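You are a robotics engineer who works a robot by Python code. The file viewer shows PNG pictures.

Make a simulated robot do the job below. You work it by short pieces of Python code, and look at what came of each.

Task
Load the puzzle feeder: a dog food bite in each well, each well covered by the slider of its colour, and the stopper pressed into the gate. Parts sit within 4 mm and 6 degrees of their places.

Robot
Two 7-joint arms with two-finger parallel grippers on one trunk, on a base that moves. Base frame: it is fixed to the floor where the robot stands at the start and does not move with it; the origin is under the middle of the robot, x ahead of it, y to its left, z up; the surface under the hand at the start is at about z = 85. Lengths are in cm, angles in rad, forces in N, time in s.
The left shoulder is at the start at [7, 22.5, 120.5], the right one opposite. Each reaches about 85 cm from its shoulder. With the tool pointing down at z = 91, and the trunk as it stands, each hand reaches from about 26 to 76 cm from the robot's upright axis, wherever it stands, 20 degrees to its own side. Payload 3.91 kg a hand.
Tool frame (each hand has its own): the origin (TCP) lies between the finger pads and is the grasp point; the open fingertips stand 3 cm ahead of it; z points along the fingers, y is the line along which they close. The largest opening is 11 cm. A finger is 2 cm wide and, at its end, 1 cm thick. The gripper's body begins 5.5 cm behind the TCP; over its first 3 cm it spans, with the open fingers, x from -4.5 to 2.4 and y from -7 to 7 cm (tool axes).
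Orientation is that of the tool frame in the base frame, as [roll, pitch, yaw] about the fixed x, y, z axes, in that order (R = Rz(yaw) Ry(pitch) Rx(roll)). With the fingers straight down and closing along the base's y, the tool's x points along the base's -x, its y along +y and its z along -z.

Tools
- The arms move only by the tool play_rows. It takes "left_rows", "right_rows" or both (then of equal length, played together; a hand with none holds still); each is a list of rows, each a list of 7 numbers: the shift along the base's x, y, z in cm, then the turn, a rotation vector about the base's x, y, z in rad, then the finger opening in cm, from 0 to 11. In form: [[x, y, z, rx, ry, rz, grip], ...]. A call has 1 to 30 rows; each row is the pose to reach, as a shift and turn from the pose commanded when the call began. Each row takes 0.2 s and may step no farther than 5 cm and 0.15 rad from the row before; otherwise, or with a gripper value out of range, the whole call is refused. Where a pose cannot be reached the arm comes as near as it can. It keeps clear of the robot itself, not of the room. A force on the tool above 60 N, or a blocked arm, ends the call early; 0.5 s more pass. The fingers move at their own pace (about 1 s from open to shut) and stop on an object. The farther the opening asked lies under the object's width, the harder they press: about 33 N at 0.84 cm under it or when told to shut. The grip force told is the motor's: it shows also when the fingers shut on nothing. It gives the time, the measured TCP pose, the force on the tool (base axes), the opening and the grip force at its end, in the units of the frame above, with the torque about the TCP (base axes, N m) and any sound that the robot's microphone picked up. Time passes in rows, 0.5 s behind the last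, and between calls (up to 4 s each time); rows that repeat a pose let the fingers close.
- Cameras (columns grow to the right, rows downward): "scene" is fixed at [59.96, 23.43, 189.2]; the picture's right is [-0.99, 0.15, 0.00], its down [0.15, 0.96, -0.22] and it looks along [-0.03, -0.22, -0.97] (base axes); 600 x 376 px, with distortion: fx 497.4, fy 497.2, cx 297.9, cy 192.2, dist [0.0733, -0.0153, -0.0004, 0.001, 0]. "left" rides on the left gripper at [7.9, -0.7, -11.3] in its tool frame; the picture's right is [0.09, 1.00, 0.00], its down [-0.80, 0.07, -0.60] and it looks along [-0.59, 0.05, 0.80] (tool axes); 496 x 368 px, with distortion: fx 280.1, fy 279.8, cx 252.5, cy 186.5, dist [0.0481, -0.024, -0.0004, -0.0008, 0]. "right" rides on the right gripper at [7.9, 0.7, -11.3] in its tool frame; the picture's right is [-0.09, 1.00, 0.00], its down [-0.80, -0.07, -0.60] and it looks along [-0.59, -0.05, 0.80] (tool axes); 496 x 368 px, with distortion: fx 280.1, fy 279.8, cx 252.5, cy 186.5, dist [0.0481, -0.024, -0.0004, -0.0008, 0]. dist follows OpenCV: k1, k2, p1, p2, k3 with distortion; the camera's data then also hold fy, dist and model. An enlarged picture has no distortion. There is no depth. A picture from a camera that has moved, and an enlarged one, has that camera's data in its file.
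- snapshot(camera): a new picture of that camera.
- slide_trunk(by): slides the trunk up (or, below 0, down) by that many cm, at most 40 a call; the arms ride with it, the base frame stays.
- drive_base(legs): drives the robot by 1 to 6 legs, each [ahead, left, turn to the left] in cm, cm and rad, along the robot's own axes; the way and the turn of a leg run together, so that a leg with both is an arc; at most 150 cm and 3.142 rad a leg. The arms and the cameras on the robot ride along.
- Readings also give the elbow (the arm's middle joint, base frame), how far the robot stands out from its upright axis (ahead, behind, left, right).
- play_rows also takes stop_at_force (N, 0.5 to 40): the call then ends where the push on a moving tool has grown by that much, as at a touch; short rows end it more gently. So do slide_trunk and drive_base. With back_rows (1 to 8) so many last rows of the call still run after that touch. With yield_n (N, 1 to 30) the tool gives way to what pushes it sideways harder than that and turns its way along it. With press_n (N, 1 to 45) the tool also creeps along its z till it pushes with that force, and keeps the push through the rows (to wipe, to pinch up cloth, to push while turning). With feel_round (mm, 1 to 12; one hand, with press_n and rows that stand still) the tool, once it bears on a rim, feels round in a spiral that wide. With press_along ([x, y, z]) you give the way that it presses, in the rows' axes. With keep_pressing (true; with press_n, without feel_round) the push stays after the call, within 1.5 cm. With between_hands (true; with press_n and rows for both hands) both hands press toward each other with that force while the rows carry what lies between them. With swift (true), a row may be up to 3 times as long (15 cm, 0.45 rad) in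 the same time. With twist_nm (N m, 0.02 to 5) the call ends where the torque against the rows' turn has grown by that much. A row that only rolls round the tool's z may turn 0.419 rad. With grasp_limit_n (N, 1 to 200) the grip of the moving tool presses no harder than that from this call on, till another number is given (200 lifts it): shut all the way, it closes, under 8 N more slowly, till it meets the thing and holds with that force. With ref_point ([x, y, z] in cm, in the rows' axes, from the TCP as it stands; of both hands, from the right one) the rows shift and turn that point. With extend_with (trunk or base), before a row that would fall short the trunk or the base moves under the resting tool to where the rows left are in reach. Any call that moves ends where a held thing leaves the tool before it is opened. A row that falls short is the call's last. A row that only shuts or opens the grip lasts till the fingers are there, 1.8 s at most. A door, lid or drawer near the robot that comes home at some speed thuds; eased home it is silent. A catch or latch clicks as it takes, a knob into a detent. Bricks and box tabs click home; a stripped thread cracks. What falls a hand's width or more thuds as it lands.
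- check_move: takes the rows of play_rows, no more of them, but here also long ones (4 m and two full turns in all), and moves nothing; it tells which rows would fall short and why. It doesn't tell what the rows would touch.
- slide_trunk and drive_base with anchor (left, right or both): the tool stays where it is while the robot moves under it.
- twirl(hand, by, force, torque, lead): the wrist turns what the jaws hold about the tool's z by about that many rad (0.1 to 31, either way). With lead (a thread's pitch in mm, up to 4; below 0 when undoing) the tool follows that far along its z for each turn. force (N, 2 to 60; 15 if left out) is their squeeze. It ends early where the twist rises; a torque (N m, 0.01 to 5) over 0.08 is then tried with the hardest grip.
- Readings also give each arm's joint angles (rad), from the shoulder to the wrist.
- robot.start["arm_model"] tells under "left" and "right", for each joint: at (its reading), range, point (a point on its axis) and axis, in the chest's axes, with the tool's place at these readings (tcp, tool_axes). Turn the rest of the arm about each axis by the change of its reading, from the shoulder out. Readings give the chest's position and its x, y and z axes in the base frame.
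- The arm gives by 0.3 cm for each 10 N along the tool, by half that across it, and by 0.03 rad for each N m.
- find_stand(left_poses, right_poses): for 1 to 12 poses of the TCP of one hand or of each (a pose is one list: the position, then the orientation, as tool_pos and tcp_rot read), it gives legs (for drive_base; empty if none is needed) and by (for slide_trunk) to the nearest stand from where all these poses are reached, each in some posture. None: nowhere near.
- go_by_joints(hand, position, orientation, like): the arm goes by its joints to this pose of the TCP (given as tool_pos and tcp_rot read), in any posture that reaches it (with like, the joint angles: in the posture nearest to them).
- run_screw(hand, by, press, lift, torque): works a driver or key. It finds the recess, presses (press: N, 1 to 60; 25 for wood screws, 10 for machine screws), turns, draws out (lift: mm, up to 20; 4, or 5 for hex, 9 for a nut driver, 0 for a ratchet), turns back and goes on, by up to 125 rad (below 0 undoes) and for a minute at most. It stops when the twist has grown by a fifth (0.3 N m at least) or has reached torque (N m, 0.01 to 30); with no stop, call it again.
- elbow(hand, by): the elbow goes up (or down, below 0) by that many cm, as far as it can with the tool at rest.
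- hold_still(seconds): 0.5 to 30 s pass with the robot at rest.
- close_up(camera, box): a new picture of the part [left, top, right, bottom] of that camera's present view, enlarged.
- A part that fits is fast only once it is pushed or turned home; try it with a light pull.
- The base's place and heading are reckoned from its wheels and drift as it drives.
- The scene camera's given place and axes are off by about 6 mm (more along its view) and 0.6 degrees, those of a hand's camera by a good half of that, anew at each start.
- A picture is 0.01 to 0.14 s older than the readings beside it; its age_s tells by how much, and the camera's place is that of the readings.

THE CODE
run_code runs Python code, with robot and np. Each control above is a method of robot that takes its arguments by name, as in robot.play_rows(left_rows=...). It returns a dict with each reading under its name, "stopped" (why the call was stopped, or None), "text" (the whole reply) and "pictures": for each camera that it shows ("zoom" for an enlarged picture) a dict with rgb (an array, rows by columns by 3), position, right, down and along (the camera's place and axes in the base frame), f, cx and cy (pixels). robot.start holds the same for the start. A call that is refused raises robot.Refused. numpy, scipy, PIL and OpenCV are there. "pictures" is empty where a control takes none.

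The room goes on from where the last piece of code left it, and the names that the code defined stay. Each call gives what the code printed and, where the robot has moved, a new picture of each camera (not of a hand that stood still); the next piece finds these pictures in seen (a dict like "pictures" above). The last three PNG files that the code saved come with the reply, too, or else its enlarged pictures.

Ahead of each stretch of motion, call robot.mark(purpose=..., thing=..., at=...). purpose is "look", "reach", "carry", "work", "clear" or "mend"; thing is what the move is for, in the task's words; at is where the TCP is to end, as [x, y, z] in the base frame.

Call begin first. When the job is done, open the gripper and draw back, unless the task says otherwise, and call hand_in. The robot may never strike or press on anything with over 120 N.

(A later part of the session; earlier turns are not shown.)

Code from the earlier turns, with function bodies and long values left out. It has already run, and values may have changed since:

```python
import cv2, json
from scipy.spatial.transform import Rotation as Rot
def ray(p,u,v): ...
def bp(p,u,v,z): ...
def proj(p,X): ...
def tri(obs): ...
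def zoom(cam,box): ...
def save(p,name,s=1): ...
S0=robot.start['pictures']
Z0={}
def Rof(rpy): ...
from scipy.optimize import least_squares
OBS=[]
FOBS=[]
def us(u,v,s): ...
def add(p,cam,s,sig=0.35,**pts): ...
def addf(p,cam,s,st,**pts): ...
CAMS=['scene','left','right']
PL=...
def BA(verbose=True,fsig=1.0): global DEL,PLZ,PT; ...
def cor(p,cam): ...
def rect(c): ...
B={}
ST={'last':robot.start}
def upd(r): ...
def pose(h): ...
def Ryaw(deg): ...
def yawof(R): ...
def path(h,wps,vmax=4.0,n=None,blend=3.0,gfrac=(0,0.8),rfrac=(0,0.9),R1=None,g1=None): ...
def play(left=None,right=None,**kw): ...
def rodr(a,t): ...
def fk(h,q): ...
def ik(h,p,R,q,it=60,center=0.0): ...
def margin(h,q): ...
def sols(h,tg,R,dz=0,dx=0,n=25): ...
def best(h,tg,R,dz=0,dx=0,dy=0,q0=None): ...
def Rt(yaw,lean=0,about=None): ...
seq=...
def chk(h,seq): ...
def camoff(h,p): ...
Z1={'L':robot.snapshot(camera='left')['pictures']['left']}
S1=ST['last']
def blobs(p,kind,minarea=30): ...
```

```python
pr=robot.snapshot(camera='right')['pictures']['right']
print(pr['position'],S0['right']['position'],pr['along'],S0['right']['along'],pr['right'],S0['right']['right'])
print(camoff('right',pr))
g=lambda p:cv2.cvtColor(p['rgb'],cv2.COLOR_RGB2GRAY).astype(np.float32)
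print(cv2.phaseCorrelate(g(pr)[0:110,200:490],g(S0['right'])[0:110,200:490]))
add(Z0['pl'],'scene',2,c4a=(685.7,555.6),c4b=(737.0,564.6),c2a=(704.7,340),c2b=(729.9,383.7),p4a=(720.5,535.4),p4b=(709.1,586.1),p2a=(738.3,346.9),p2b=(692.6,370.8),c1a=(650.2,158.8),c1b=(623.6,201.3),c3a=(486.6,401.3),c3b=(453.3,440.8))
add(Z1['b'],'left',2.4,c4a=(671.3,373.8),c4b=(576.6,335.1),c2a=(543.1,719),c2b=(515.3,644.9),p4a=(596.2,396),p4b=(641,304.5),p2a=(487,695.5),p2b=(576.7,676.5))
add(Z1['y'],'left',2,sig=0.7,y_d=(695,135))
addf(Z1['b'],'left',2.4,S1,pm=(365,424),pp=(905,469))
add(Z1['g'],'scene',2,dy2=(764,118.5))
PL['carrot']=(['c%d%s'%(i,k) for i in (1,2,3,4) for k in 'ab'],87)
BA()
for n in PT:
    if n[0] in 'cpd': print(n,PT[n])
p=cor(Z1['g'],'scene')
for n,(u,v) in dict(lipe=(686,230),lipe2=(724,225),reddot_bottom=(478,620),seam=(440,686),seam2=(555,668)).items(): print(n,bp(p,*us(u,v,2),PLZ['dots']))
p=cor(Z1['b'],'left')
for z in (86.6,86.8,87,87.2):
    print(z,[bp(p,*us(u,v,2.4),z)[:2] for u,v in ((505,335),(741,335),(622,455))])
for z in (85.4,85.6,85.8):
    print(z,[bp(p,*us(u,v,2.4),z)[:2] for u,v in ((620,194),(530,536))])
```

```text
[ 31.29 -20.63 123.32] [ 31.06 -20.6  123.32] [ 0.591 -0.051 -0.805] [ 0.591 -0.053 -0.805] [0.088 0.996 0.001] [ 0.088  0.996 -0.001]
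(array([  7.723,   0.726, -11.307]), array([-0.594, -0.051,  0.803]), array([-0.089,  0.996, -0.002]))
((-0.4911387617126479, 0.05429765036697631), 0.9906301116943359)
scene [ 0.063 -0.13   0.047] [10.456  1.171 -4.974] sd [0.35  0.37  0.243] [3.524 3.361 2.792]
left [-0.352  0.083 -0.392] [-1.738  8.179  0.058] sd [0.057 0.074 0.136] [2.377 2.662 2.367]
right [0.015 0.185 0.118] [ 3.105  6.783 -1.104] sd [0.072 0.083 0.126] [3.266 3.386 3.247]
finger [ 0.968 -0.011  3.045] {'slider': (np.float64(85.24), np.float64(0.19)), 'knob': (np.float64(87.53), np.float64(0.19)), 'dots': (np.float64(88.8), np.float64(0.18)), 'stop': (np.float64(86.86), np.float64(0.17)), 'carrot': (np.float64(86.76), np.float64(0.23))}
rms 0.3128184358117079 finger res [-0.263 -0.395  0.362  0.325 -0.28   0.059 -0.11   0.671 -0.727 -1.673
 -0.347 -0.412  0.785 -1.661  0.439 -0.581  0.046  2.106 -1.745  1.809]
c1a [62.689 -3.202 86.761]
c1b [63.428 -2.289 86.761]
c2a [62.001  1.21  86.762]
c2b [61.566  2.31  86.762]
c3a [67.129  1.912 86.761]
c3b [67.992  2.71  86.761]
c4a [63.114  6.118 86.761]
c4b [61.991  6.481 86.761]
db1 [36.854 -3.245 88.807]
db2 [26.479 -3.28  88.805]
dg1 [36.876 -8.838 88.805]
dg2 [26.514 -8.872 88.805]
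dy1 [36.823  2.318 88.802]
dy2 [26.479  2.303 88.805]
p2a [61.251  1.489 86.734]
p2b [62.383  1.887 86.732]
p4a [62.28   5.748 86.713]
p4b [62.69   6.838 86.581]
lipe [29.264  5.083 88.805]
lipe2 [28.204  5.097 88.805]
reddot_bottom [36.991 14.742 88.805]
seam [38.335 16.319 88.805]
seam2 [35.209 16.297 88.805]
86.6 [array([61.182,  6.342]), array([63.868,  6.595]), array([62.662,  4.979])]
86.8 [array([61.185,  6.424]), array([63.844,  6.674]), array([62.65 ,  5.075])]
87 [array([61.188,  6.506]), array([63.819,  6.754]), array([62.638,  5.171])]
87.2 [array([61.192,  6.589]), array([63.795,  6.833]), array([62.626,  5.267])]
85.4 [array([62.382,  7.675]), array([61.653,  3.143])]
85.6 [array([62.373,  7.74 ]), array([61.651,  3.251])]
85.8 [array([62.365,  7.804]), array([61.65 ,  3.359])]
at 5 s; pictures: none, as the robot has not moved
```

```python
def orth(C): U,_,Vt=np.linalg.svd(C); return U@Vt
MO={'left':(np.array([7.83,-0.66,-11.3]),orth(np.array([[0.0872,0.9962,0],[-0.801,0.070,-0.595],[-0.5927,0.052,0.804]]).T)),
    'right':(np.array([7.86,0.68,-11.33]),orth(np.array([[-0.0872,0.9962,0],[-0.801,-0.070,-0.595],[-0.5927,-0.052,0.804]]).T))}
VIEW={}
def vkey(p): return tuple(np.round(np.r_[p['position'],p['along']],4))
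def reg(h,p,st):
    k=vkey(p)
    if k in VIEW: return k
    R1=Rof(st[h+'_tcp_rot']); C=orth(np.array([p['right'],p['down'],p['along']]).T); R=orth(R1+C@MO[h][1].T)
    t=0.6*np.array(st[h+'_tool_pos'])+0.4*(np.array(p['position'])-R@MO[h][0])
    VIEW[k]=dict(h=h,t=t,R=R,d=np.zeros(6)); return k
k0L=reg('left',S0['left'],robot.start); k0R=reg('right',S0['right'],robot.start); k1L=reg('left',Z1['L'],S1)
for o in OBS:
    if o['cam']!='scene': o['v']=[k for k in VIEW if np.allclose(k[:3],o['o'],atol=1e-3)][0]
def nxy(p,u,v,s):
    u,v=us(u,v,s)
    if 'dist' in p:
        K=np.array([[p['f'],0,p['cx']],[0,p['fy'],p['cy']],[0,0,1]]); return cv2.undistortPoints(np.array([[[u,v]]],float),K,np.array(p['dist']))[0,0]
    return np.array([(u-p['cx'])/p['f'],(v-p['cy'])/p['f']])
SCo=np.array(S0['scene']['position']); SCC=orth(np.array([S0['scene'][k] for k in ('right','down','along')]).T)
def add(p,cam,s,sig=0.35,**pts):
    for n,(u,v) in pts.items():
        o=dict(cam=cam,n=n,xy=nxy(p,u,v,s),sig=sig/(497 if cam=='scene' else 280))
        if cam!='scene': o['v']=vkey(p); assert o['v'] in VIEW
        OBS.append(o)
def addf(p,cam,s,w,**pts):
    for n,(u,v) in pts.items(): FOBS.append(dict(cam=cam,sx=1 if n[0]=='p' else -1,sy=1 if n[1]=='p' else -1,w=w,xy=nxy(p,u,v,s)))
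def vpose(k):
    V=VIEW[k]; return V['t']+V['d'][:3], Rot.from_rotvec(V['d'][3:]).as_matrix()@V['R']
def mount(h): return MO[h][0]+MO[h][1]@DEL[h][:3], MO[h][1]@Rot.from_rotvec(DEL[h][3:]).as_matrix()
def cor(p,cam,tool=False):
    q=dict(p)
    if cam=='scene': o=SCo+SCC@DEL[cam][:3]; C=SCC@Rot.from_rotvec(DEL[cam][3:]).as_matrix()
    else:
        o,C=mount(cam)
        if not tool: t,R=vpose(vkey(p)); o=t+R@o; C=R@C
    q['position']=o; q['right'],q['down'],q['along']=C.T; return q
def BA(verbose=True,fsig=0.8):
    global PT,DEL,PLZ,FING
    names=sorted({o['n'] for o in OBS}); pls=list(PL); vs=list(VIEW); plof={n:k for k in PL for n in PL[k][0]}
    def base(o):
        if o['cam']=='scene': return SCo,SCC
        V=VIEW[o['v']]; return V['t']+V['R']@MO[o['cam']][0],V['R']@MO[o['cam']][1]
    X0=[]
    for n in names:
        if n in PT: X0.append(PT[n]); continue
        o=[o for o in OBS if o['n']==n][0]; oo,C=base(o); d=C@np.r_[o['xy'],1]
        z=PL[plof[n]][1] if n in plof else 87
        X0.append(oo+d*(z-oo[2])/d[2])
    x0=np.r_[np.ravel([DEL[c] for c in CAMS]),[1,0,3],[PLZ.get(k,PL[k][1]) for k in pls],np.ravel([VIEW[k]['d'] for k in vs]),np.ravel(X0)]
    kv=21+len(pls); k0=kv+6*len(vs); idx={n:i for i,n in enumerate(names)}
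    oc=np.array([CAMS.index(o['cam']) for o in OBS]); oi=np.array([idx[o['n']] for o in OBS]); ov=np.array([vs.index(o['v']) if 'v' in o else len(vs) for o in OBS])
    oxy=np.array([o['xy'] for o in OBS]); osg=np.array([o['sig'] for o in OBS])
    Vt=np.array([VIEW[k]['t'] for k in vs]+[np.zeros(3)]); VR=np.array([VIEW[k]['R'] for k in vs]+[np.eye(3)])
    Mo=np.array([SCo,MO['left'][0],MO['right'][0]]); MC=np.array([SCC,MO['left'][1],MO['right'][1]])
    fc=np.array([CAMS.index(o['cam']) for o in FOBS]); fs=np.array([[o['sx'],o['sy'],o['w']] for o in FOBS]); fxy=np.array([o['xy'] for o in FOBS])
    pi=np.array([pls.index(plof[n]) if n in plof else -1 for n in names]); p0=np.array([PL[k][1] for k in pls])
    def res(x,split=False):
        D=x[:18].reshape(3,6); X=x[k0:].reshape(-1,3); dv=np.vstack([x[kv:k0].reshape(-1,6),np.zeros(6)])
        mo=Mo+np.einsum('nij,nj->ni',MC,D[:,:3]); mC=MC@Rot.from_rotvec(D[:,3:]).as_matrix()
        t=Vt+dv[:,:3]; R=Rot.from_rotvec(dv[:,3:]).as_matrix()@VR
        q=np.einsum('nji,nj->ni',R[ov],X[oi]-t[ov])-mo[oc]; q=np.einsum('nji,nj->ni',mC[oc],q)
        r1=(q[:,:2]/q[:,2:]-oxy)/osg[:,None]
        P=np.stack([fs[:,0]*x[18],fs[:,1]*(fs[:,2]/2+x[19]),np.full(len(fs),x[20])],1)
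        q=np.einsum('nji,nj->ni',mC[fc],P-mo[fc]); r2=(q[:,:2]/q[:,2:]-fxy)*280/fsig
        if split: return r1,r2
        r3=np.r_[D[0]/[.4,.4,.7,.008,.008,.008],D[1]/[.25,.25,.3,.005,.005,.005],D[2]/[.25,.25,.3,.005,.005,.005],(x[18]-1)/.1,x[19]/.05,(x[20]-3)/.1]
        r4=np.where(pi>=0,(X[:,2]-x[21+pi])/.03,(X[:,2]-87)/10)
        return np.r_[r1.ravel(),r2.ravel(),r3,r4,(x[21:kv]-p0)/5,(dv[:-1]/[.07,.07,.07,.0012,.0012,.0012]).ravel()]
    s=least_squares(res,x0,loss='soft_l1',f_scale=2,x_scale='jac',max_nfev=60); x=s.x
    DEL={c:x[6*i:6*i+6] for i,c in enumerate(CAMS)}; PT={n:x[k0+3*i:k0+3*i+3] for n,i in idx.items()}; PLZ={k:x[21+i] for i,k in enumerate(pls)}; FING=x[18:21]
    for i,k in enumerate(vs): VIEW[k]['d']=x[kv+6*i:kv+6*i+6]
    sd=np.sqrt(np.diag(np.linalg.inv(s.jac.T@s.jac)))
    if verbose:
        for i,c in enumerate(CAMS): print(c,DEL[c][:3],DEL[c][3:]*1000,'sd',sd[6*i:6*i+3],sd[6*i+3:6*i+6]*1000)
        print('finger',x[18:21],{k:(round(float(v),2),round(float(sd[21+pls.index(k)]),2)) for k,v in PLZ.items()})
        r1,r2=res(x,True); print('rms',np.sqrt((r1**2).mean()),'finger rms',np.sqrt((r2**2).mean()),'last views',[VIEW[k]['d'][:3] for k in vs[-3:]])
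        for o,r in zip(OBS,r1):
            if np.abs(r).max()>2.5: print('  big',o['cam'],o['n'],r,o.get('v',())[:3])
def look(h):
    p=robot.snapshot(camera=h)['pictures'][h]; reg(h,p,ST['last']); return p
BA()
p=cor(Z1['b'],'left')
for z in (86.4,86.6,86.8):
    print(z,[bp(p,*us(u,v,2.4),z)[:2] for u,v in ((505,335),(741,335),(622,455))])
for z in (85.2,85.4,85.6):
    print(z,[bp(p,*us(u,v,2.4),z)[:2] for u,v in ((620,194),(530,536))])
p=cor(Z0['pl'],'scene')
for n,(u,v,r) in dict(b1=(639,187,59),b2=(718,367,59.5),b3=(474,426,61),b4=(714,564.5,60)).items():
    B[n]=bp(p,*us(u,v,2),PLZ['carrot']-0.5); print(n,B[n])
print(vpose(k1L)[0])
```

```text
scene [ 0.094 -0.119 -0.021] [11.413  1.032 -3.32 ] sd [0.352 0.37  0.266] [3.545 3.404 2.763]
left [-0.253  0.153 -0.364] [-2.633  4.762  0.415] sd [0.057 0.077 0.131] [2.973 2.929 2.297]
right [ 0.042  0.111 -0.074] [1.332 3.025 0.742] sd [0.072 0.083 0.124] [3.462 3.588 2.962]
finger [0.943 0.01  3.064] {'slider': (85.3, 0.2), 'knob': (87.59, 0.2), 'dots': (88.85, 0.2), 'stop': (86.92, 0.19), 'carrot': (86.94, 0.25)}
rms 0.31037202935733416 finger rms 0.37307516711548405 last views [array([ 0.015,  0.003, -0.006]), array([-0.02 ,  0.005, -0.003]), array([ 0.008, -0.005,  0.008])]
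86.4 [array([61.168,  6.114]), array([63.893,  6.367]), array([62.667,  4.728])]
86.6 [array([61.172,  6.197]), array([63.869,  6.447]), array([62.656,  4.825])]
86.8 [array([61.176,  6.279]), array([63.846,  6.527]), array([62.645,  4.921])]
85.2 [array([62.385,  7.469]), array([61.636,  2.873])]
85.4 [array([62.377,  7.534]), array([61.635,  2.981])]
85.6 [array([62.369,  7.599]), array([61.634,  3.09 ])]
b1 [63.013 -2.755 86.444]
b2 [61.782  1.73  86.444]
b3 [67.49   2.272 86.444]
b4 [62.494  6.252 86.444]
[62.514  6.341 94.522]
at 5 s; pictures: none, as the robot has not moved
```

```python
CMD={}
def pose(h):
    if h in CMD: return CMD[h]
    r=ST['last']; return np.array(r[h+'_tool_pos']),Rof(r[h+'_tcp_rot'])
def meas(h):
    r=ST['last']; return np.array(r[h+'_tool_pos']),Rof(r[h+'_tcp_rot'])
_play=play
def play(left=None,right=None,**kw):
    pre={h:pose(h) for h in ('left','right')}
    r=_play(left,right,**kw)
    for h,rows in (('left',left),('right',right)):
        if rows is None: continue
        if r['stopped'] or any(k in kw for k in ('press_n','yield_n')): CMD.pop(h,None)
        else:
            CMD[h]=(pre[h][0]+rows[-1][:3],Rot.from_rotvec(rows[-1][3:6]).as_matrix()@pre[h][1])
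            print('  meas-cmd',meas(h)[0]-CMD[h][0],Rot.from_matrix(meas(h)[1]@CMD[h][1].T).as_rotvec()*1000)
    return r
CMD['left']=vpose(k1L)
r=play(left=path('left',[[62.5,6.27,89.0]],R1=Rt(-90),g1=4.0,n=6))
Z2={'L':look('left')}
Z2['b']=zoom('left',[170,90,330,215]); save(Z2['b'],'a.png',2.4)
```

```text
t 6.6 stopped None
left [62.35, 6.27, 88.94] yaw -90.33 z [-0.006  0.    -1.   ] F [0.2, 0.8, 0.0] T [0.03, 0.01, -0.01] w 4.09 0.1 q [1.726, -0.04, -2.262, 0.819, -1.129, 0.579, 0.93]
["left joints allow a turn about the tool's z of: [4.189, -2.443]"]
  meas-cmd [-0.15  0.   -0.06] [ 0.016  5.593 -5.796]
at 7 s; pictures: scene, left, a.png
```

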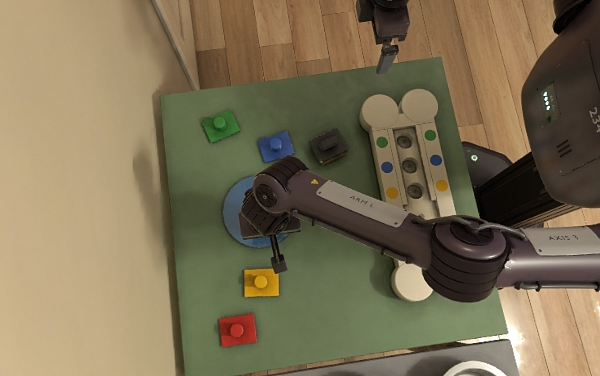

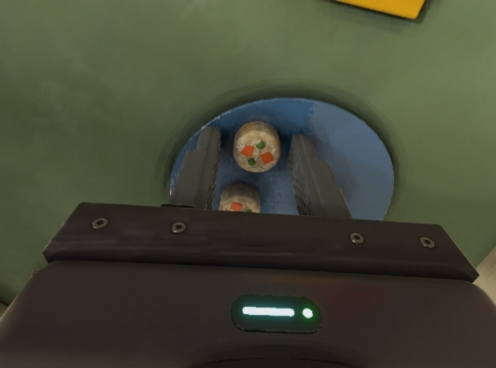

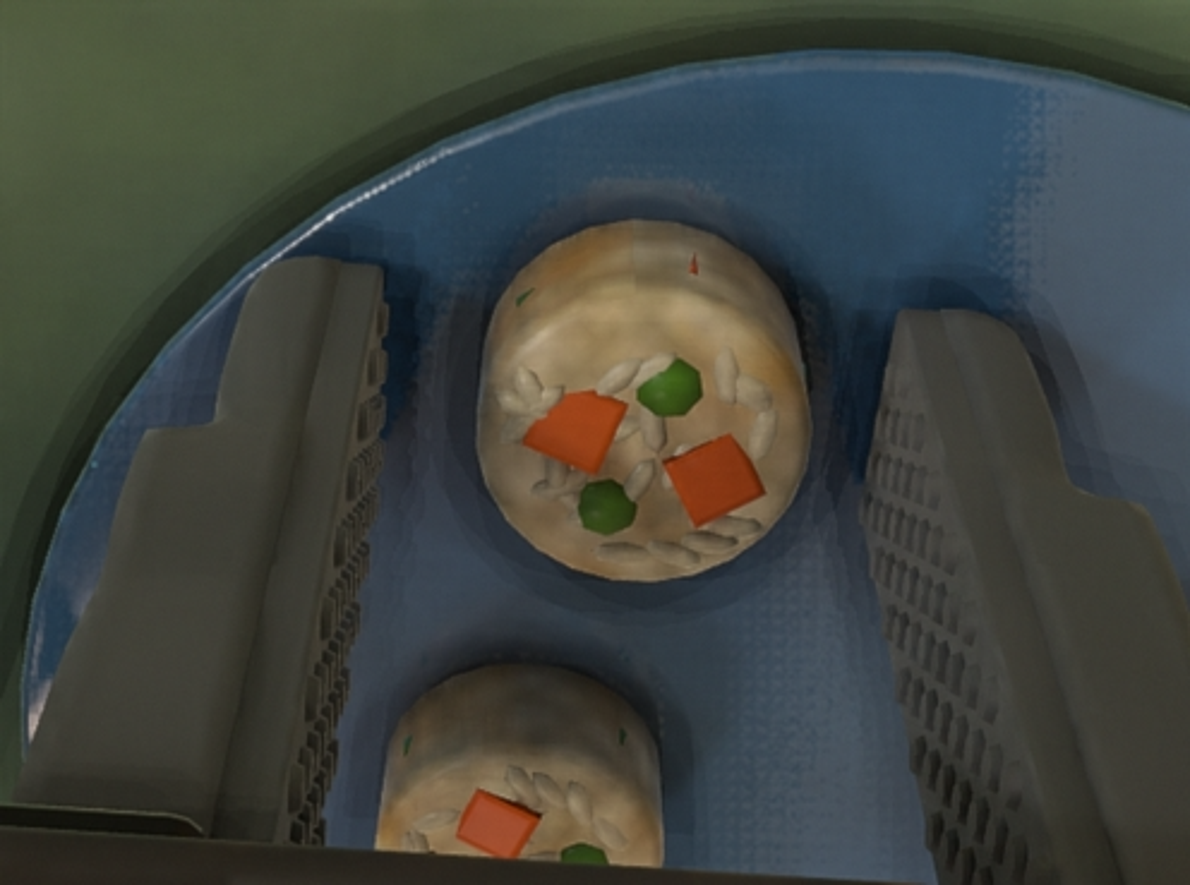

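```python
def sb(p,k,s,**kw): return [(round(float((u+.5)*s-.5),1),round(float((v+.5)*s-.5),1),a) for u,v,a in blobs(p,k,**kw)]
c=sb(Z2['b'],'carrot',2.4); print(c)
Z2['y']=zoom('left',[340,0,440,40]); save(Z2['y'],'a.png',1.5)
add(Z2['b'],'left',2.4,c4b=(578,430),c4a=(714,479),c2b=(499,824),p4b=(669,388),p4a=(607,507))
addf(Z2['b'],'left',2.4,4.05,pm=(384,267),pp=(898,310))
BA()
p=cor(Z2['b'],'left')
for z in (86.4,86.6,86.8):
    print(z,[bp(p,*us(u,v,2.4),z)[:2] for u,v in ((477,425),(812,425),(640,582))])
for z in (85.2,85.4,85.6):
    print(z,[bp(p,*us(u,v,2.4),z)[:2] for u,v in ((640,219),(520,663))])
print(vpose(vkey(p if False else Z2['b']))[0])
```

```text
[(578.2, 430.4, 935), (713.6, 479.4, 966), (495.5, 826.1, 629)]
scene [ 0.101 -0.125 -0.058] [11.401  1.205 -3.6  ] sd [0.353 0.37  0.255] [3.537 3.396 2.704]
left [-0.258  0.158 -0.4  ] [-2.397  4.901  0.309] sd [0.053 0.075 0.129] [2.831 2.829 2.26 ]
right [ 0.043  0.115 -0.118] [1.429 3.018 0.645] sd [0.071 0.083 0.119] [3.442 3.543 2.959]
finger [0.945 0.028 3.072] {'slider': (85.33, 0.2), 'knob': (87.61, 0.19), 'dots': (88.89, 0.19), 'stop': (86.95, 0.18), 'carrot': (86.88, 0.21)}
rms 0.3080046216595423 finger rms 0.3733593334326363 last views [array([-0.019,  0.005, -0.005]), array([-0.012, -0.005, -0.013]), array([ 0.023, -0.008,  0.021])]
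86.4 [array([61.141,  6.104]), array([63.868,  6.337]), array([62.61 ,  4.683])]
86.6 [array([61.147,  6.217]), array([63.836,  6.446]), array([62.596,  4.816])]
86.8 [array([61.153,  6.33 ]), array([63.804,  6.556]), array([62.582,  4.949])]
85.2 [array([62.362,  7.478]), array([61.631,  2.854])]
85.4 [array([62.352,  7.565]), array([61.631,  3.   ])]
85.6 [array([62.342,  7.651]), array([61.63 ,  3.146])]
[62.406  6.254 88.99 ]
at 7 s; pictures: a.png
```

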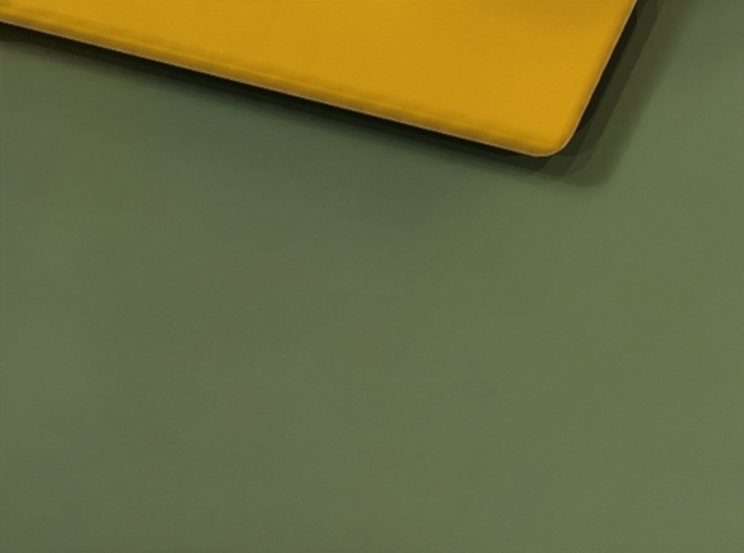

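```python
def grip(h,w,n=1,**kw):
    return play(**{h:[[0,0,0,0,0,0,float(w)]]*n},**kw)
r=grip('left',0,grasp_limit_n=6)
look('left'); z=zoom('left',[170,90,330,215]); save(z,'a.png',1.5)
```

```text
t 8.4 stopped None
left [62.38, 6.23, 88.99] yaw -90.45 z [ 0.002  0.003 -1.   ] F [-0.1, -0.1, 0.0] T [-0.01, 0.02, 0.0] w 2.63 4.3 q [1.728, -0.042, -2.262, 0.822, -1.129, 0.574, 0.932]
["left joints allow a turn about the tool's z of: [4.189, -2.443]"]
  meas-cmd [-0.12 -0.04 -0.01] [ 2.994 -1.604 -7.799]
at 8 s; pictures: scene, left, a.png
```

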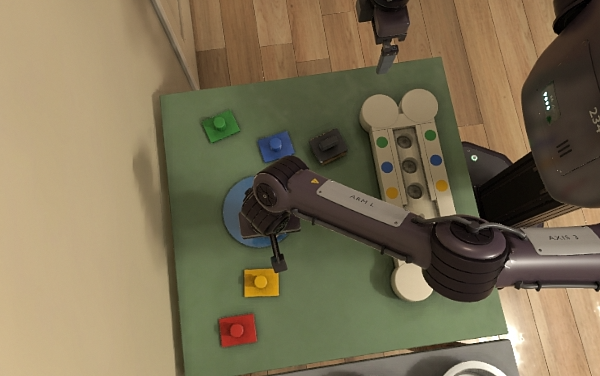

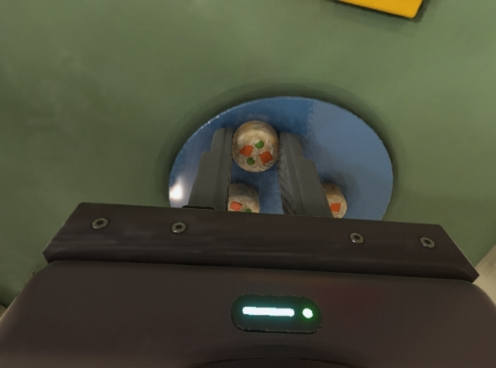

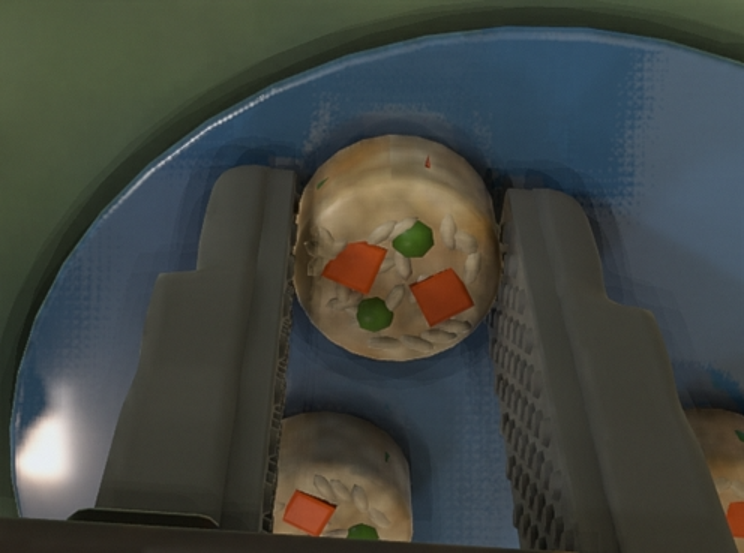

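```python
robot.mark(purpose='carry',thing='dog food bite to the red well',at=[31.7,13.5,91.2])
p0=pose('left')[0]
r=play(left=path('left',[[p0[0],p0[1],96],[31.7,13.5,96]],R1=Rt(180.01),rfrac=(0.12,1),blend=4))
Z3={'L':look('left')}; save(Z3['L'],'a.png',2.4)
Z3['w']=zoom('left',[130,30,370,210]); save(Z3['w'],'b.png',2.4)
```

```text
t 13.8 stopped None
left [31.58, 13.33, 95.97] yaw 179.54 z [-0.002  0.002 -1.   ] F [-1.7, -0.4, 0.3] T [0.01, 0.01, -0.01] w 2.63 4.3 q [2.241, 0.641, -2.166, 2.426, -1.079, 0.227, 0.105]
["left joints allow a turn about the tool's z of: [3.142, -2.967]"]
  meas-cmd [-0.12 -0.17 -0.03] [ 1.6    1.994 -8.176]
at 14 s; pictures: scene, left, a.png, b.png
```

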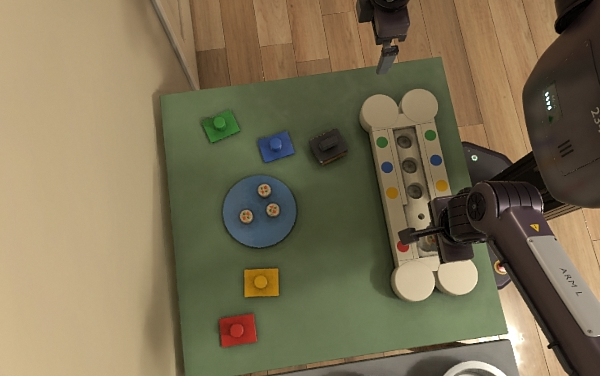

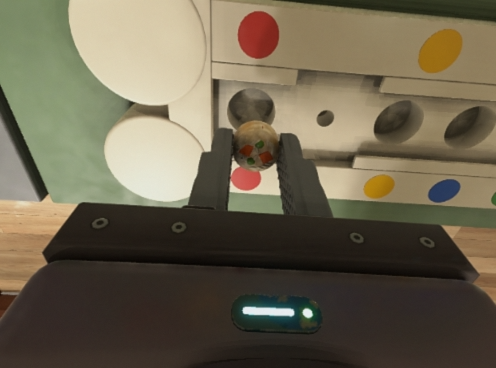

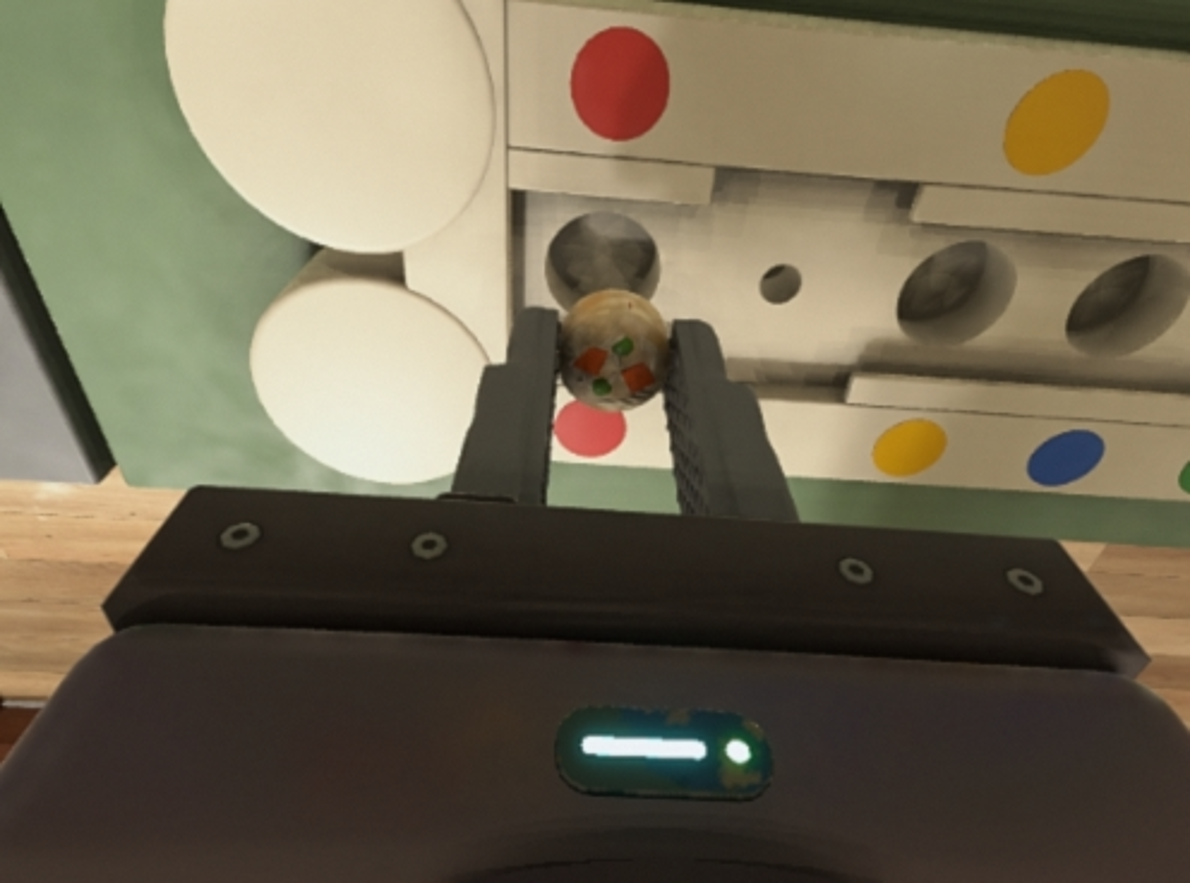

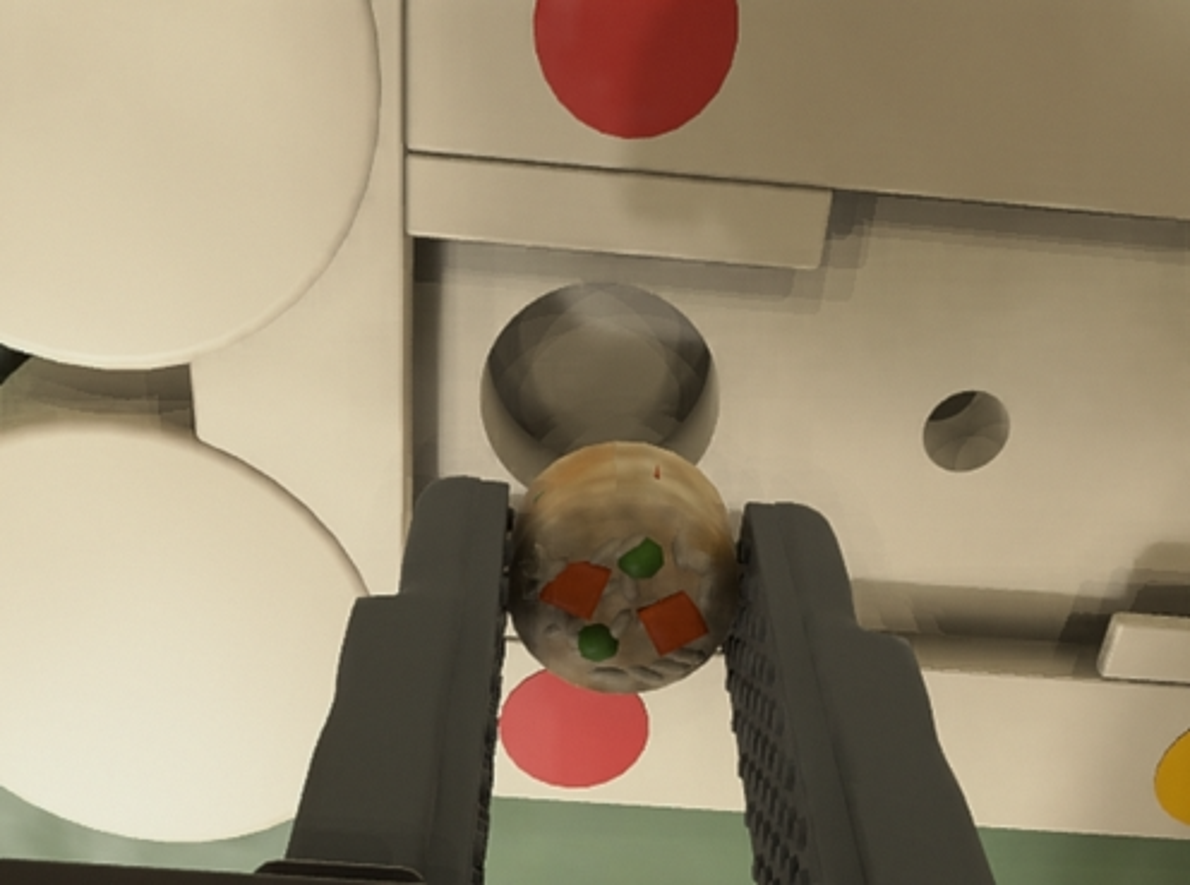

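```python
Z3['g']=zoom('left',[270,55,430,185]); save(Z3['g'],'a.png',2.4)
Z3['s']=zoom('scene',[375,175,475,265]); save(Z3['s'],'b.png',2)
Z3['r']=zoom('left',[320,0,496,215]); save(Z3['r'],'c.png',2.4)
def ell(p,kind,minarea=150):
    """centres of coloured discs, from the undistorted outline mapped to the plane z"""
    hsv=cv2.cvtColor(p['rgb'],cv2.COLOR_RGB2HSV).astype(int); H,Sa,V=hsv[...,0],hsv[...,1],hsv[...,2]
    m={'green':(H>45)&(H<75)&(Sa>110),'blue':(H>100)&(H<125)&(Sa>60),'yellow':(H>14)&(H<28)&(Sa>150),'red':((H<8)|(H>172))&(Sa>105)}[kind].astype(np.uint8)
    cs,_=cv2.findContours(m,cv2.RETR_EXTERNAL,cv2.CHAIN_APPROX_NONE); return [c[:,0,:].astype(float) for c in cs if cv2.contourArea(c)>minarea]
def circfit(P):
    A=np.c_[2*P,np.ones(len(P))]; s=np.linalg.lstsq(A,(P**2).sum(1),rcond=None)[0]; c=s[:2]; r=np.sqrt(s[2]+c@c); return c,r,np.std(np.linalg.norm(P-c,axis=1)-r)
def bpn(p,UV,z): return np.array([bp(p,u,v,z) for u,v in UV])
def dots(p,cam,addit=True,minarea=150):
    q=cor(p,cam); z=PLZ['dots']; Hh,W=p['rgb'].shape[:2]
    for kind in ('green','blue','yellow','red'):
        for c in ell(p,kind,minarea):
            if c.min()<1 or c[:,0].max()>W-2 or c[:,1].max()>Hh-2: continue
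            ce,r,e=circfit(bpn(q,c[::2],z)[:,:2])
            if abs(r-1.25)<0.12 and e<0.035 and abs(abs(ce[0]-31.7)-5.2)<1:
                n='d'+kind[0]+('1' if ce[0]>31.7 else '2'); uv=proj(q,[ce[0],ce[1],z])[0]
                print(cam,n,ce,'r %.3f e %.3f'%(r,e))
                if addit: add(p,cam,1,sig=0.25,**{n:uv})
dots(Z3['L'],'left'); dots(Z3['r'],'left',False); dots(Z3['s'],'scene')
```

```text
left dy2 [26.429  2.582] r 1.175 e 0.024
left dy1 [36.689  2.547] r 1.196 e 0.017
left dr1 [36.719 13.61 ] r 1.187 e 0.016
left db2 [26.409 -2.93 ] r 1.155 e 0.017
left dy2 [26.402  2.564] r 1.198 e 0.014
left dy1 [36.679  2.527] r 1.213 e 0.010
left dr1 [36.705 13.595] r 1.204 e 0.009
scene dy1 [36.802  2.281] r 1.224 e 0.014
scene dy2 [26.425  2.269] r 1.222 e 0.014
at 14 s; pictures: a.png, b.png, c.png
```

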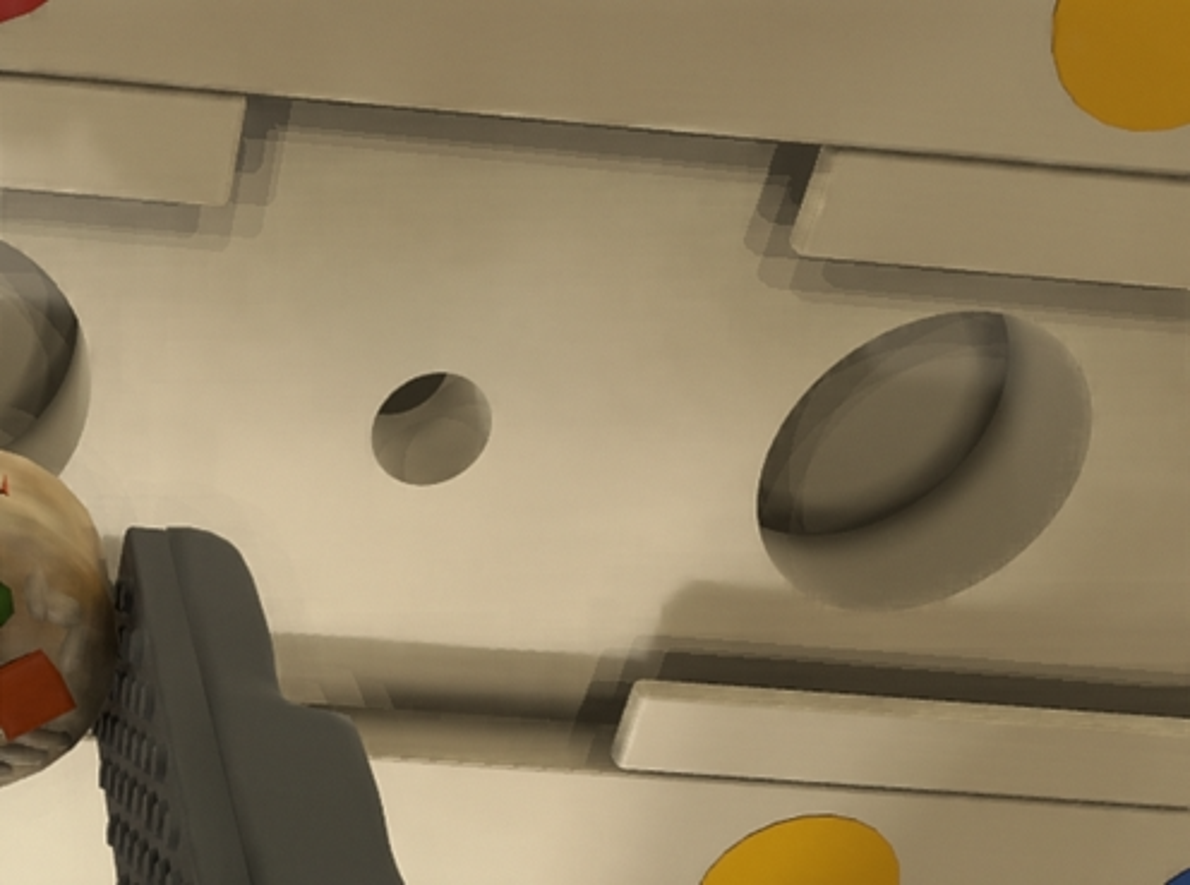

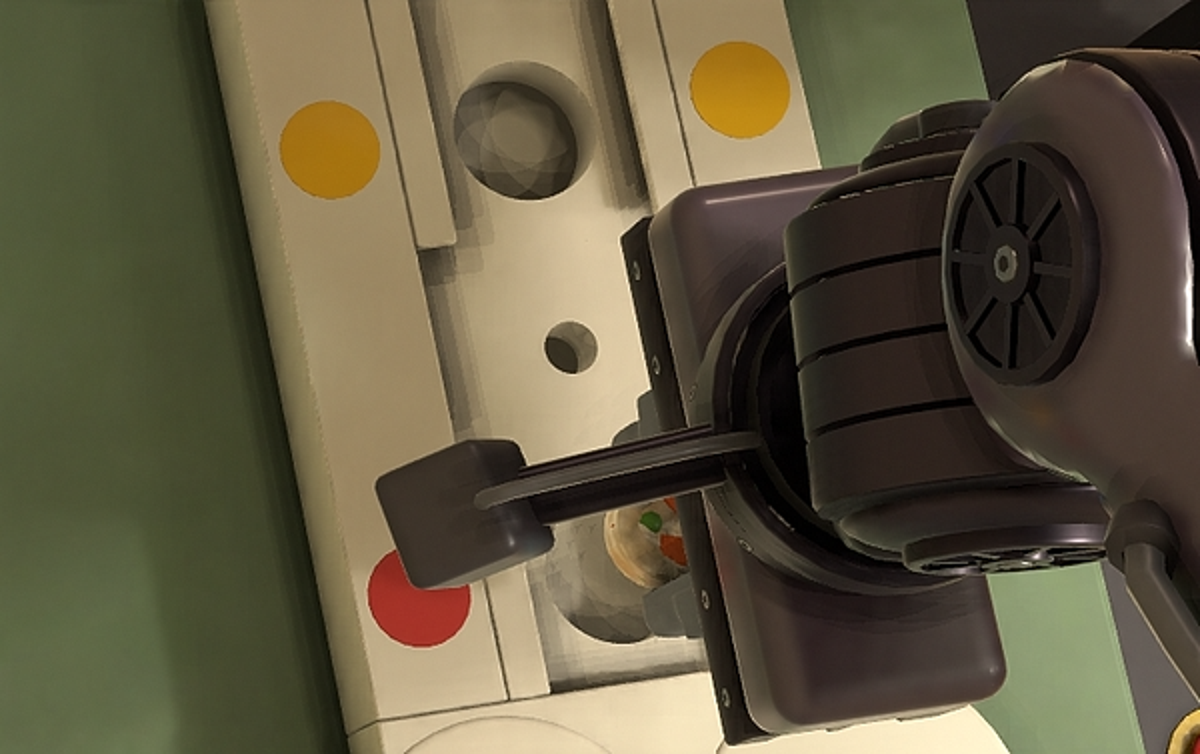

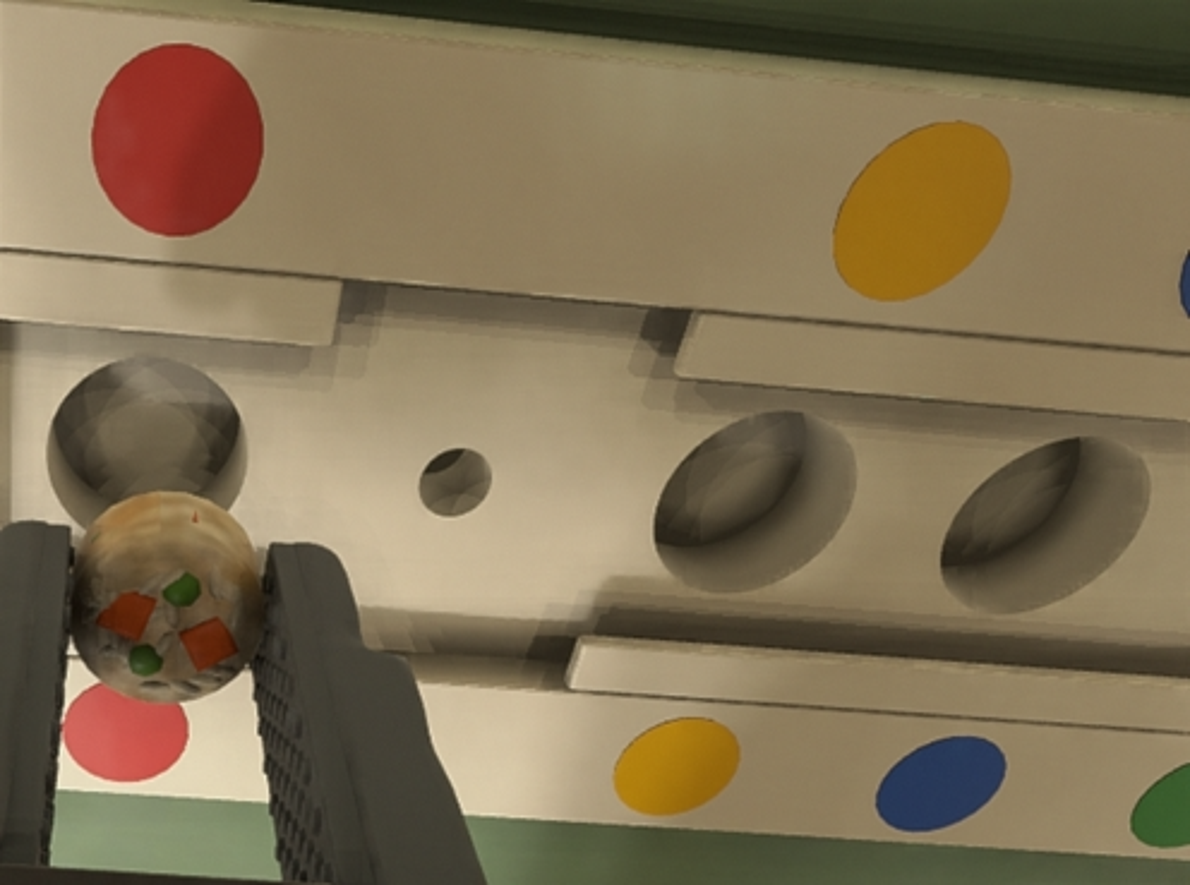

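```python
add(Z3['g'],'left',2.4,sock=(431.5,428.5),Ly1s=(826,149),Lr1s=(246,96),Lr1i=(226,204),Ly1i=(803,256),Ly2s=(620,769),Ly2i=(641,685))
add(Z3['s'],'scene',2,sock=(571,347),Ly1s=(418,248),Ly1i=(456,243),dr1=(419.5,597),E1s=(509,699))
add(Z1['g'],'scene',2,Ly2i=(686,229),Ly2s=(724,224))
add(Z3['w'],'left',2.4,E1s=(407,152),dr2=(574.5,729))
PL['dots']=(PL['dots'][0]+['Ly1s','Lr1s','Lr1i','Ly1i','Ly2s','Ly2i','E1s'],88)
BA()
for n in PT:
    if n[0] in 'dLEs': print(n,PT[n])
q=cor(Z3['r'],'left')
wells={'yel':[(655,520),(672,467),(720,426),(785,411),(838,433),(856,480),(838,535),(790,578),(730,593),(680,579)],'red':[(48,450),(62,405),(100,368),(150,356),(205,375),(238,412),(247,455),(238,492),(62,503)],'sock':[(419,486),(432,459),(460,448),(485,460),(491,480),(478,507),(450,517),(427,508)]}
for z in (87.4,87.6,87.8,88.0):
    print(z,{k:tuple(np.round(np.r_[circfit(bpn(q,[us(u,v,2.4) for u,v in w],z)[:,:2])[0],circfit(bpn(q,[us(u,v,2.4) for u,v in w],z)[:,:2])[1:]],3).tolist()) for k,w in wells.items()})
bot=[(660,543),(700,546),(750,528),(790,490),(804,450),(803,415)]
for z in (85.4,85.7,86,86.3): print('bottom',z,circfit(bpn(q,[us(u,v,2.4) for u,v in bot],z)[:,:2]))
print(vpose(vkey(Z3['L'])))
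```

```text
scene [ 0.111 -0.135 -0.234] [10.696  1.292 -2.064] sd [0.341 0.36  0.213] [3.434 3.241 2.15 ]
left [-0.301  0.161 -0.478] [-2.386  7.238  1.204] sd [0.049 0.075 0.117] [2.644 2.555 1.961]
right [ 0.05   0.132 -0.156] [2.699 2.68  0.357] sd [0.069 0.084 0.114] [3.365 3.407 2.696]
finger [0.95  0.047 3.087] {'slider': (85.24, 0.19), 'knob': (87.53, 0.19), 'dots': (88.76, 0.16), 'stop': (86.87, 0.17), 'carrot': (86.99, 0.2)}
rms 0.3160593123022575 finger rms 0.31162836856939424 last views [array([ 0.032, -0.002,  0.02 ]), array([ 0.,  0., -0.]), array([ 0.021, -0.026,  0.023])]
E1s [35.092 16.333 88.755]
Lr1i [34.078 10.841 88.756]
Lr1s [35.082 10.827 88.756]
Ly1i [34.053  5.075 88.76 ]
Ly1s [35.059  5.198 88.753]
Ly2i [29.126  5.175 88.753]
Ly2s [28.008  5.096 88.76 ]
db1 [36.736 -3.22  88.761]
db2 [26.31  -3.235 88.756]
dg1 [36.748 -8.828 88.759]
dg2 [26.329 -8.845 88.756]
dr1 [36.752 13.578 88.756]
dr2 [26.281 13.573 88.756]
dy1 [36.726  2.361 88.751]
dy2 [26.329  2.383 88.752]
s_a [ 45.395 -14.117  86.869]
s_b [43.844 -8.989 86.874]
s_c [50.311 -6.905 86.867]
s_d [ 51.952 -12.054  86.872]
sock [31.539  7.965 87.675]
87.4 {'yel': (31.411, 2.222, 1.833, 0.044), 'red': (31.442, 13.559, 1.803, 0.009), 'sock': (31.408, 7.884, 0.666, 0.011)}
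87.6 {'yel': (31.492, 2.34, 1.815, 0.043), 'red': (31.522, 13.566, 1.785, 0.009), 'sock': (31.488, 7.946, 0.659, 0.011)}
87.8 {'yel': (31.572, 2.458, 1.797, 0.043), 'red': (31.602, 13.572, 1.768, 0.009), 'sock': (31.569, 8.009, 0.653, 0.011)}
88.0 {'yel': (31.653, 2.576, 1.779, 0.042), 'red': (31.683, 13.579, 1.75, 0.009), 'sock': (31.649, 8.071, 0.646, 0.01)}
bottom 85.4 (array([31.395,  2.213]), np.float64(1.7932703942368988), np.float64(0.014709967546141357))
bottom 85.7 (array([31.505,  2.374]), np.float64(1.7691843001254954), np.float64(0.014512392398620613))
bottom 86 (array([31.615,  2.535]), np.float64(1.7450982060167852), np.float64(0.014314817251098991))
bottom 86.3 (array([31.725,  2.697]), np.float64(1.721012111905993), np.float64(0.014117242103571728))
(array([31.612, 13.333, 95.965]), array([[ 1.   , -0.007, -0.001],
       [-0.007, -1.   ,  0.002],
       [-0.001, -0.002, -1.   ]]))
at 14 s; pictures: none, as the robot has not moved
```

```python
r=play(left=path('left',[[31.6,13.6,91.0]],R1=Rt(180.2),n=7),stop_at_force=6)
Z4={'L':look('left')}; Z4['w']=zoom('left',[170,60,340,200]); save(Z4['w'],'a.png',2)
dots(Z4['L'],'left',False)
```

```text
t 16.4 stopped None
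left [31.61, 13.62, 91.04] yaw -179.89 z [-0.     0.001 -1.   ] F [-0.9, -0.1, -0.3] T [-0.02, 0.02, 0.0] w 2.63 4.2 q [2.072, 0.613, -2.215, 2.377, -1.052, 0.051, 0.075]
["left joints allow a turn about the tool's z of: [3.142, -2.967]"]
  meas-cmd [0.01 0.02 0.04] [ 0.593  0.002 -1.491]
left dr1 [36.769 13.708] r 1.213 e 0.012
at 16 s; pictures: scene, left, a.png
```

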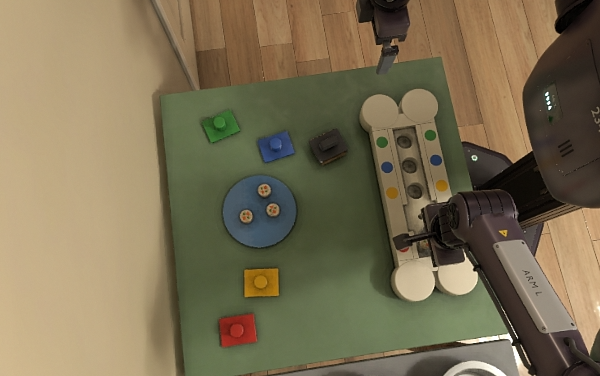

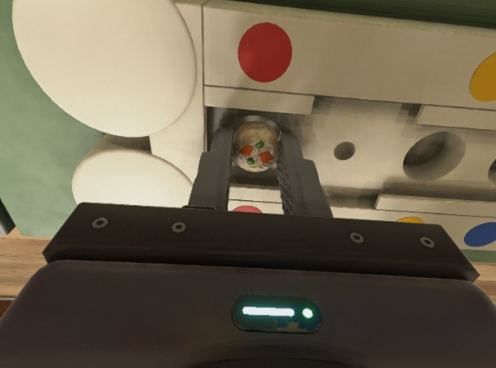

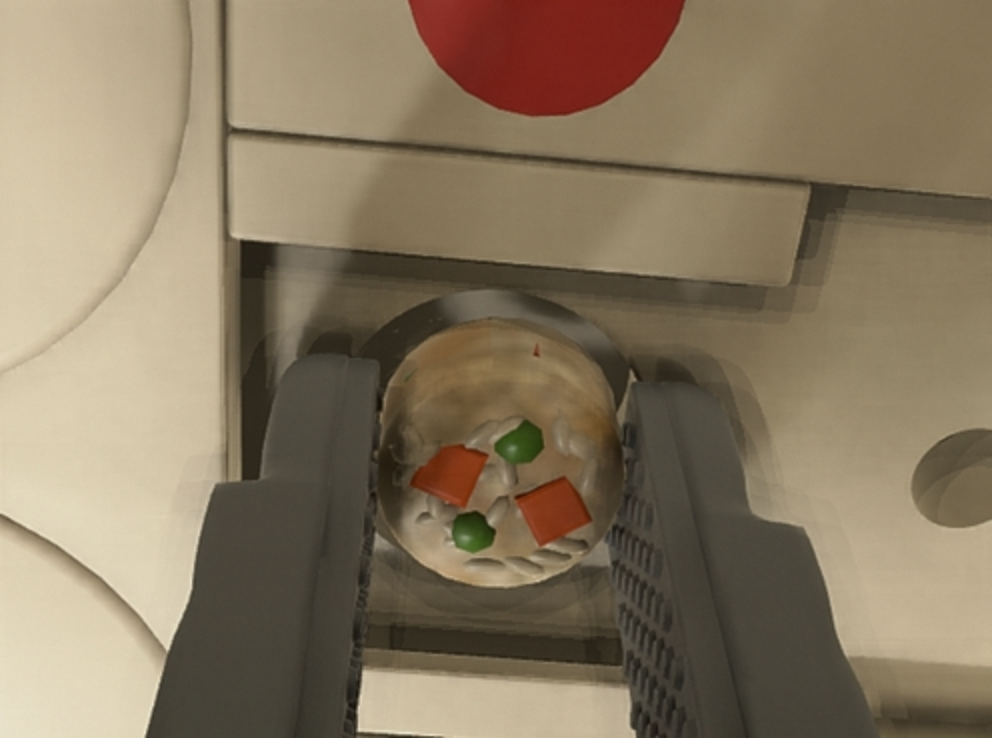

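```python
Z4['g']=zoom('left',[290,70,496,225]); save(Z4['g'],'a.png',2.4)
dots(Z4['L'],'left')
robot.mark(purpose='clear',thing='dog food bite in the red well',at=[31.6,13.6,91.0])
r=grip('left',3.3)
look('left'); z=zoom('left',[170,60,340,200]); save(z,'b.png',1.5)
```

```text
left dr1 [36.769 13.708] r 1.213 e 0.012
t 17.2 stopped None
left [31.6, 13.59, 91.03] yaw -179.89 z [-0.002  0.001 -1.   ] F [-0.4, -0.1, 0.5] T [-0.02, 0.0, 0.05] w 3.33 0.0 q [2.07, 0.611, -2.215, 2.375, -1.054, 0.051, 0.075]
["left joints allow a turn about the tool's z of: [3.142, -2.967]"]
  meas-cmd [ 0.   -0.01  0.03] [ 0.587  2.002 -1.491]
at 17 s; pictures: scene, left, a.png, b.png
```

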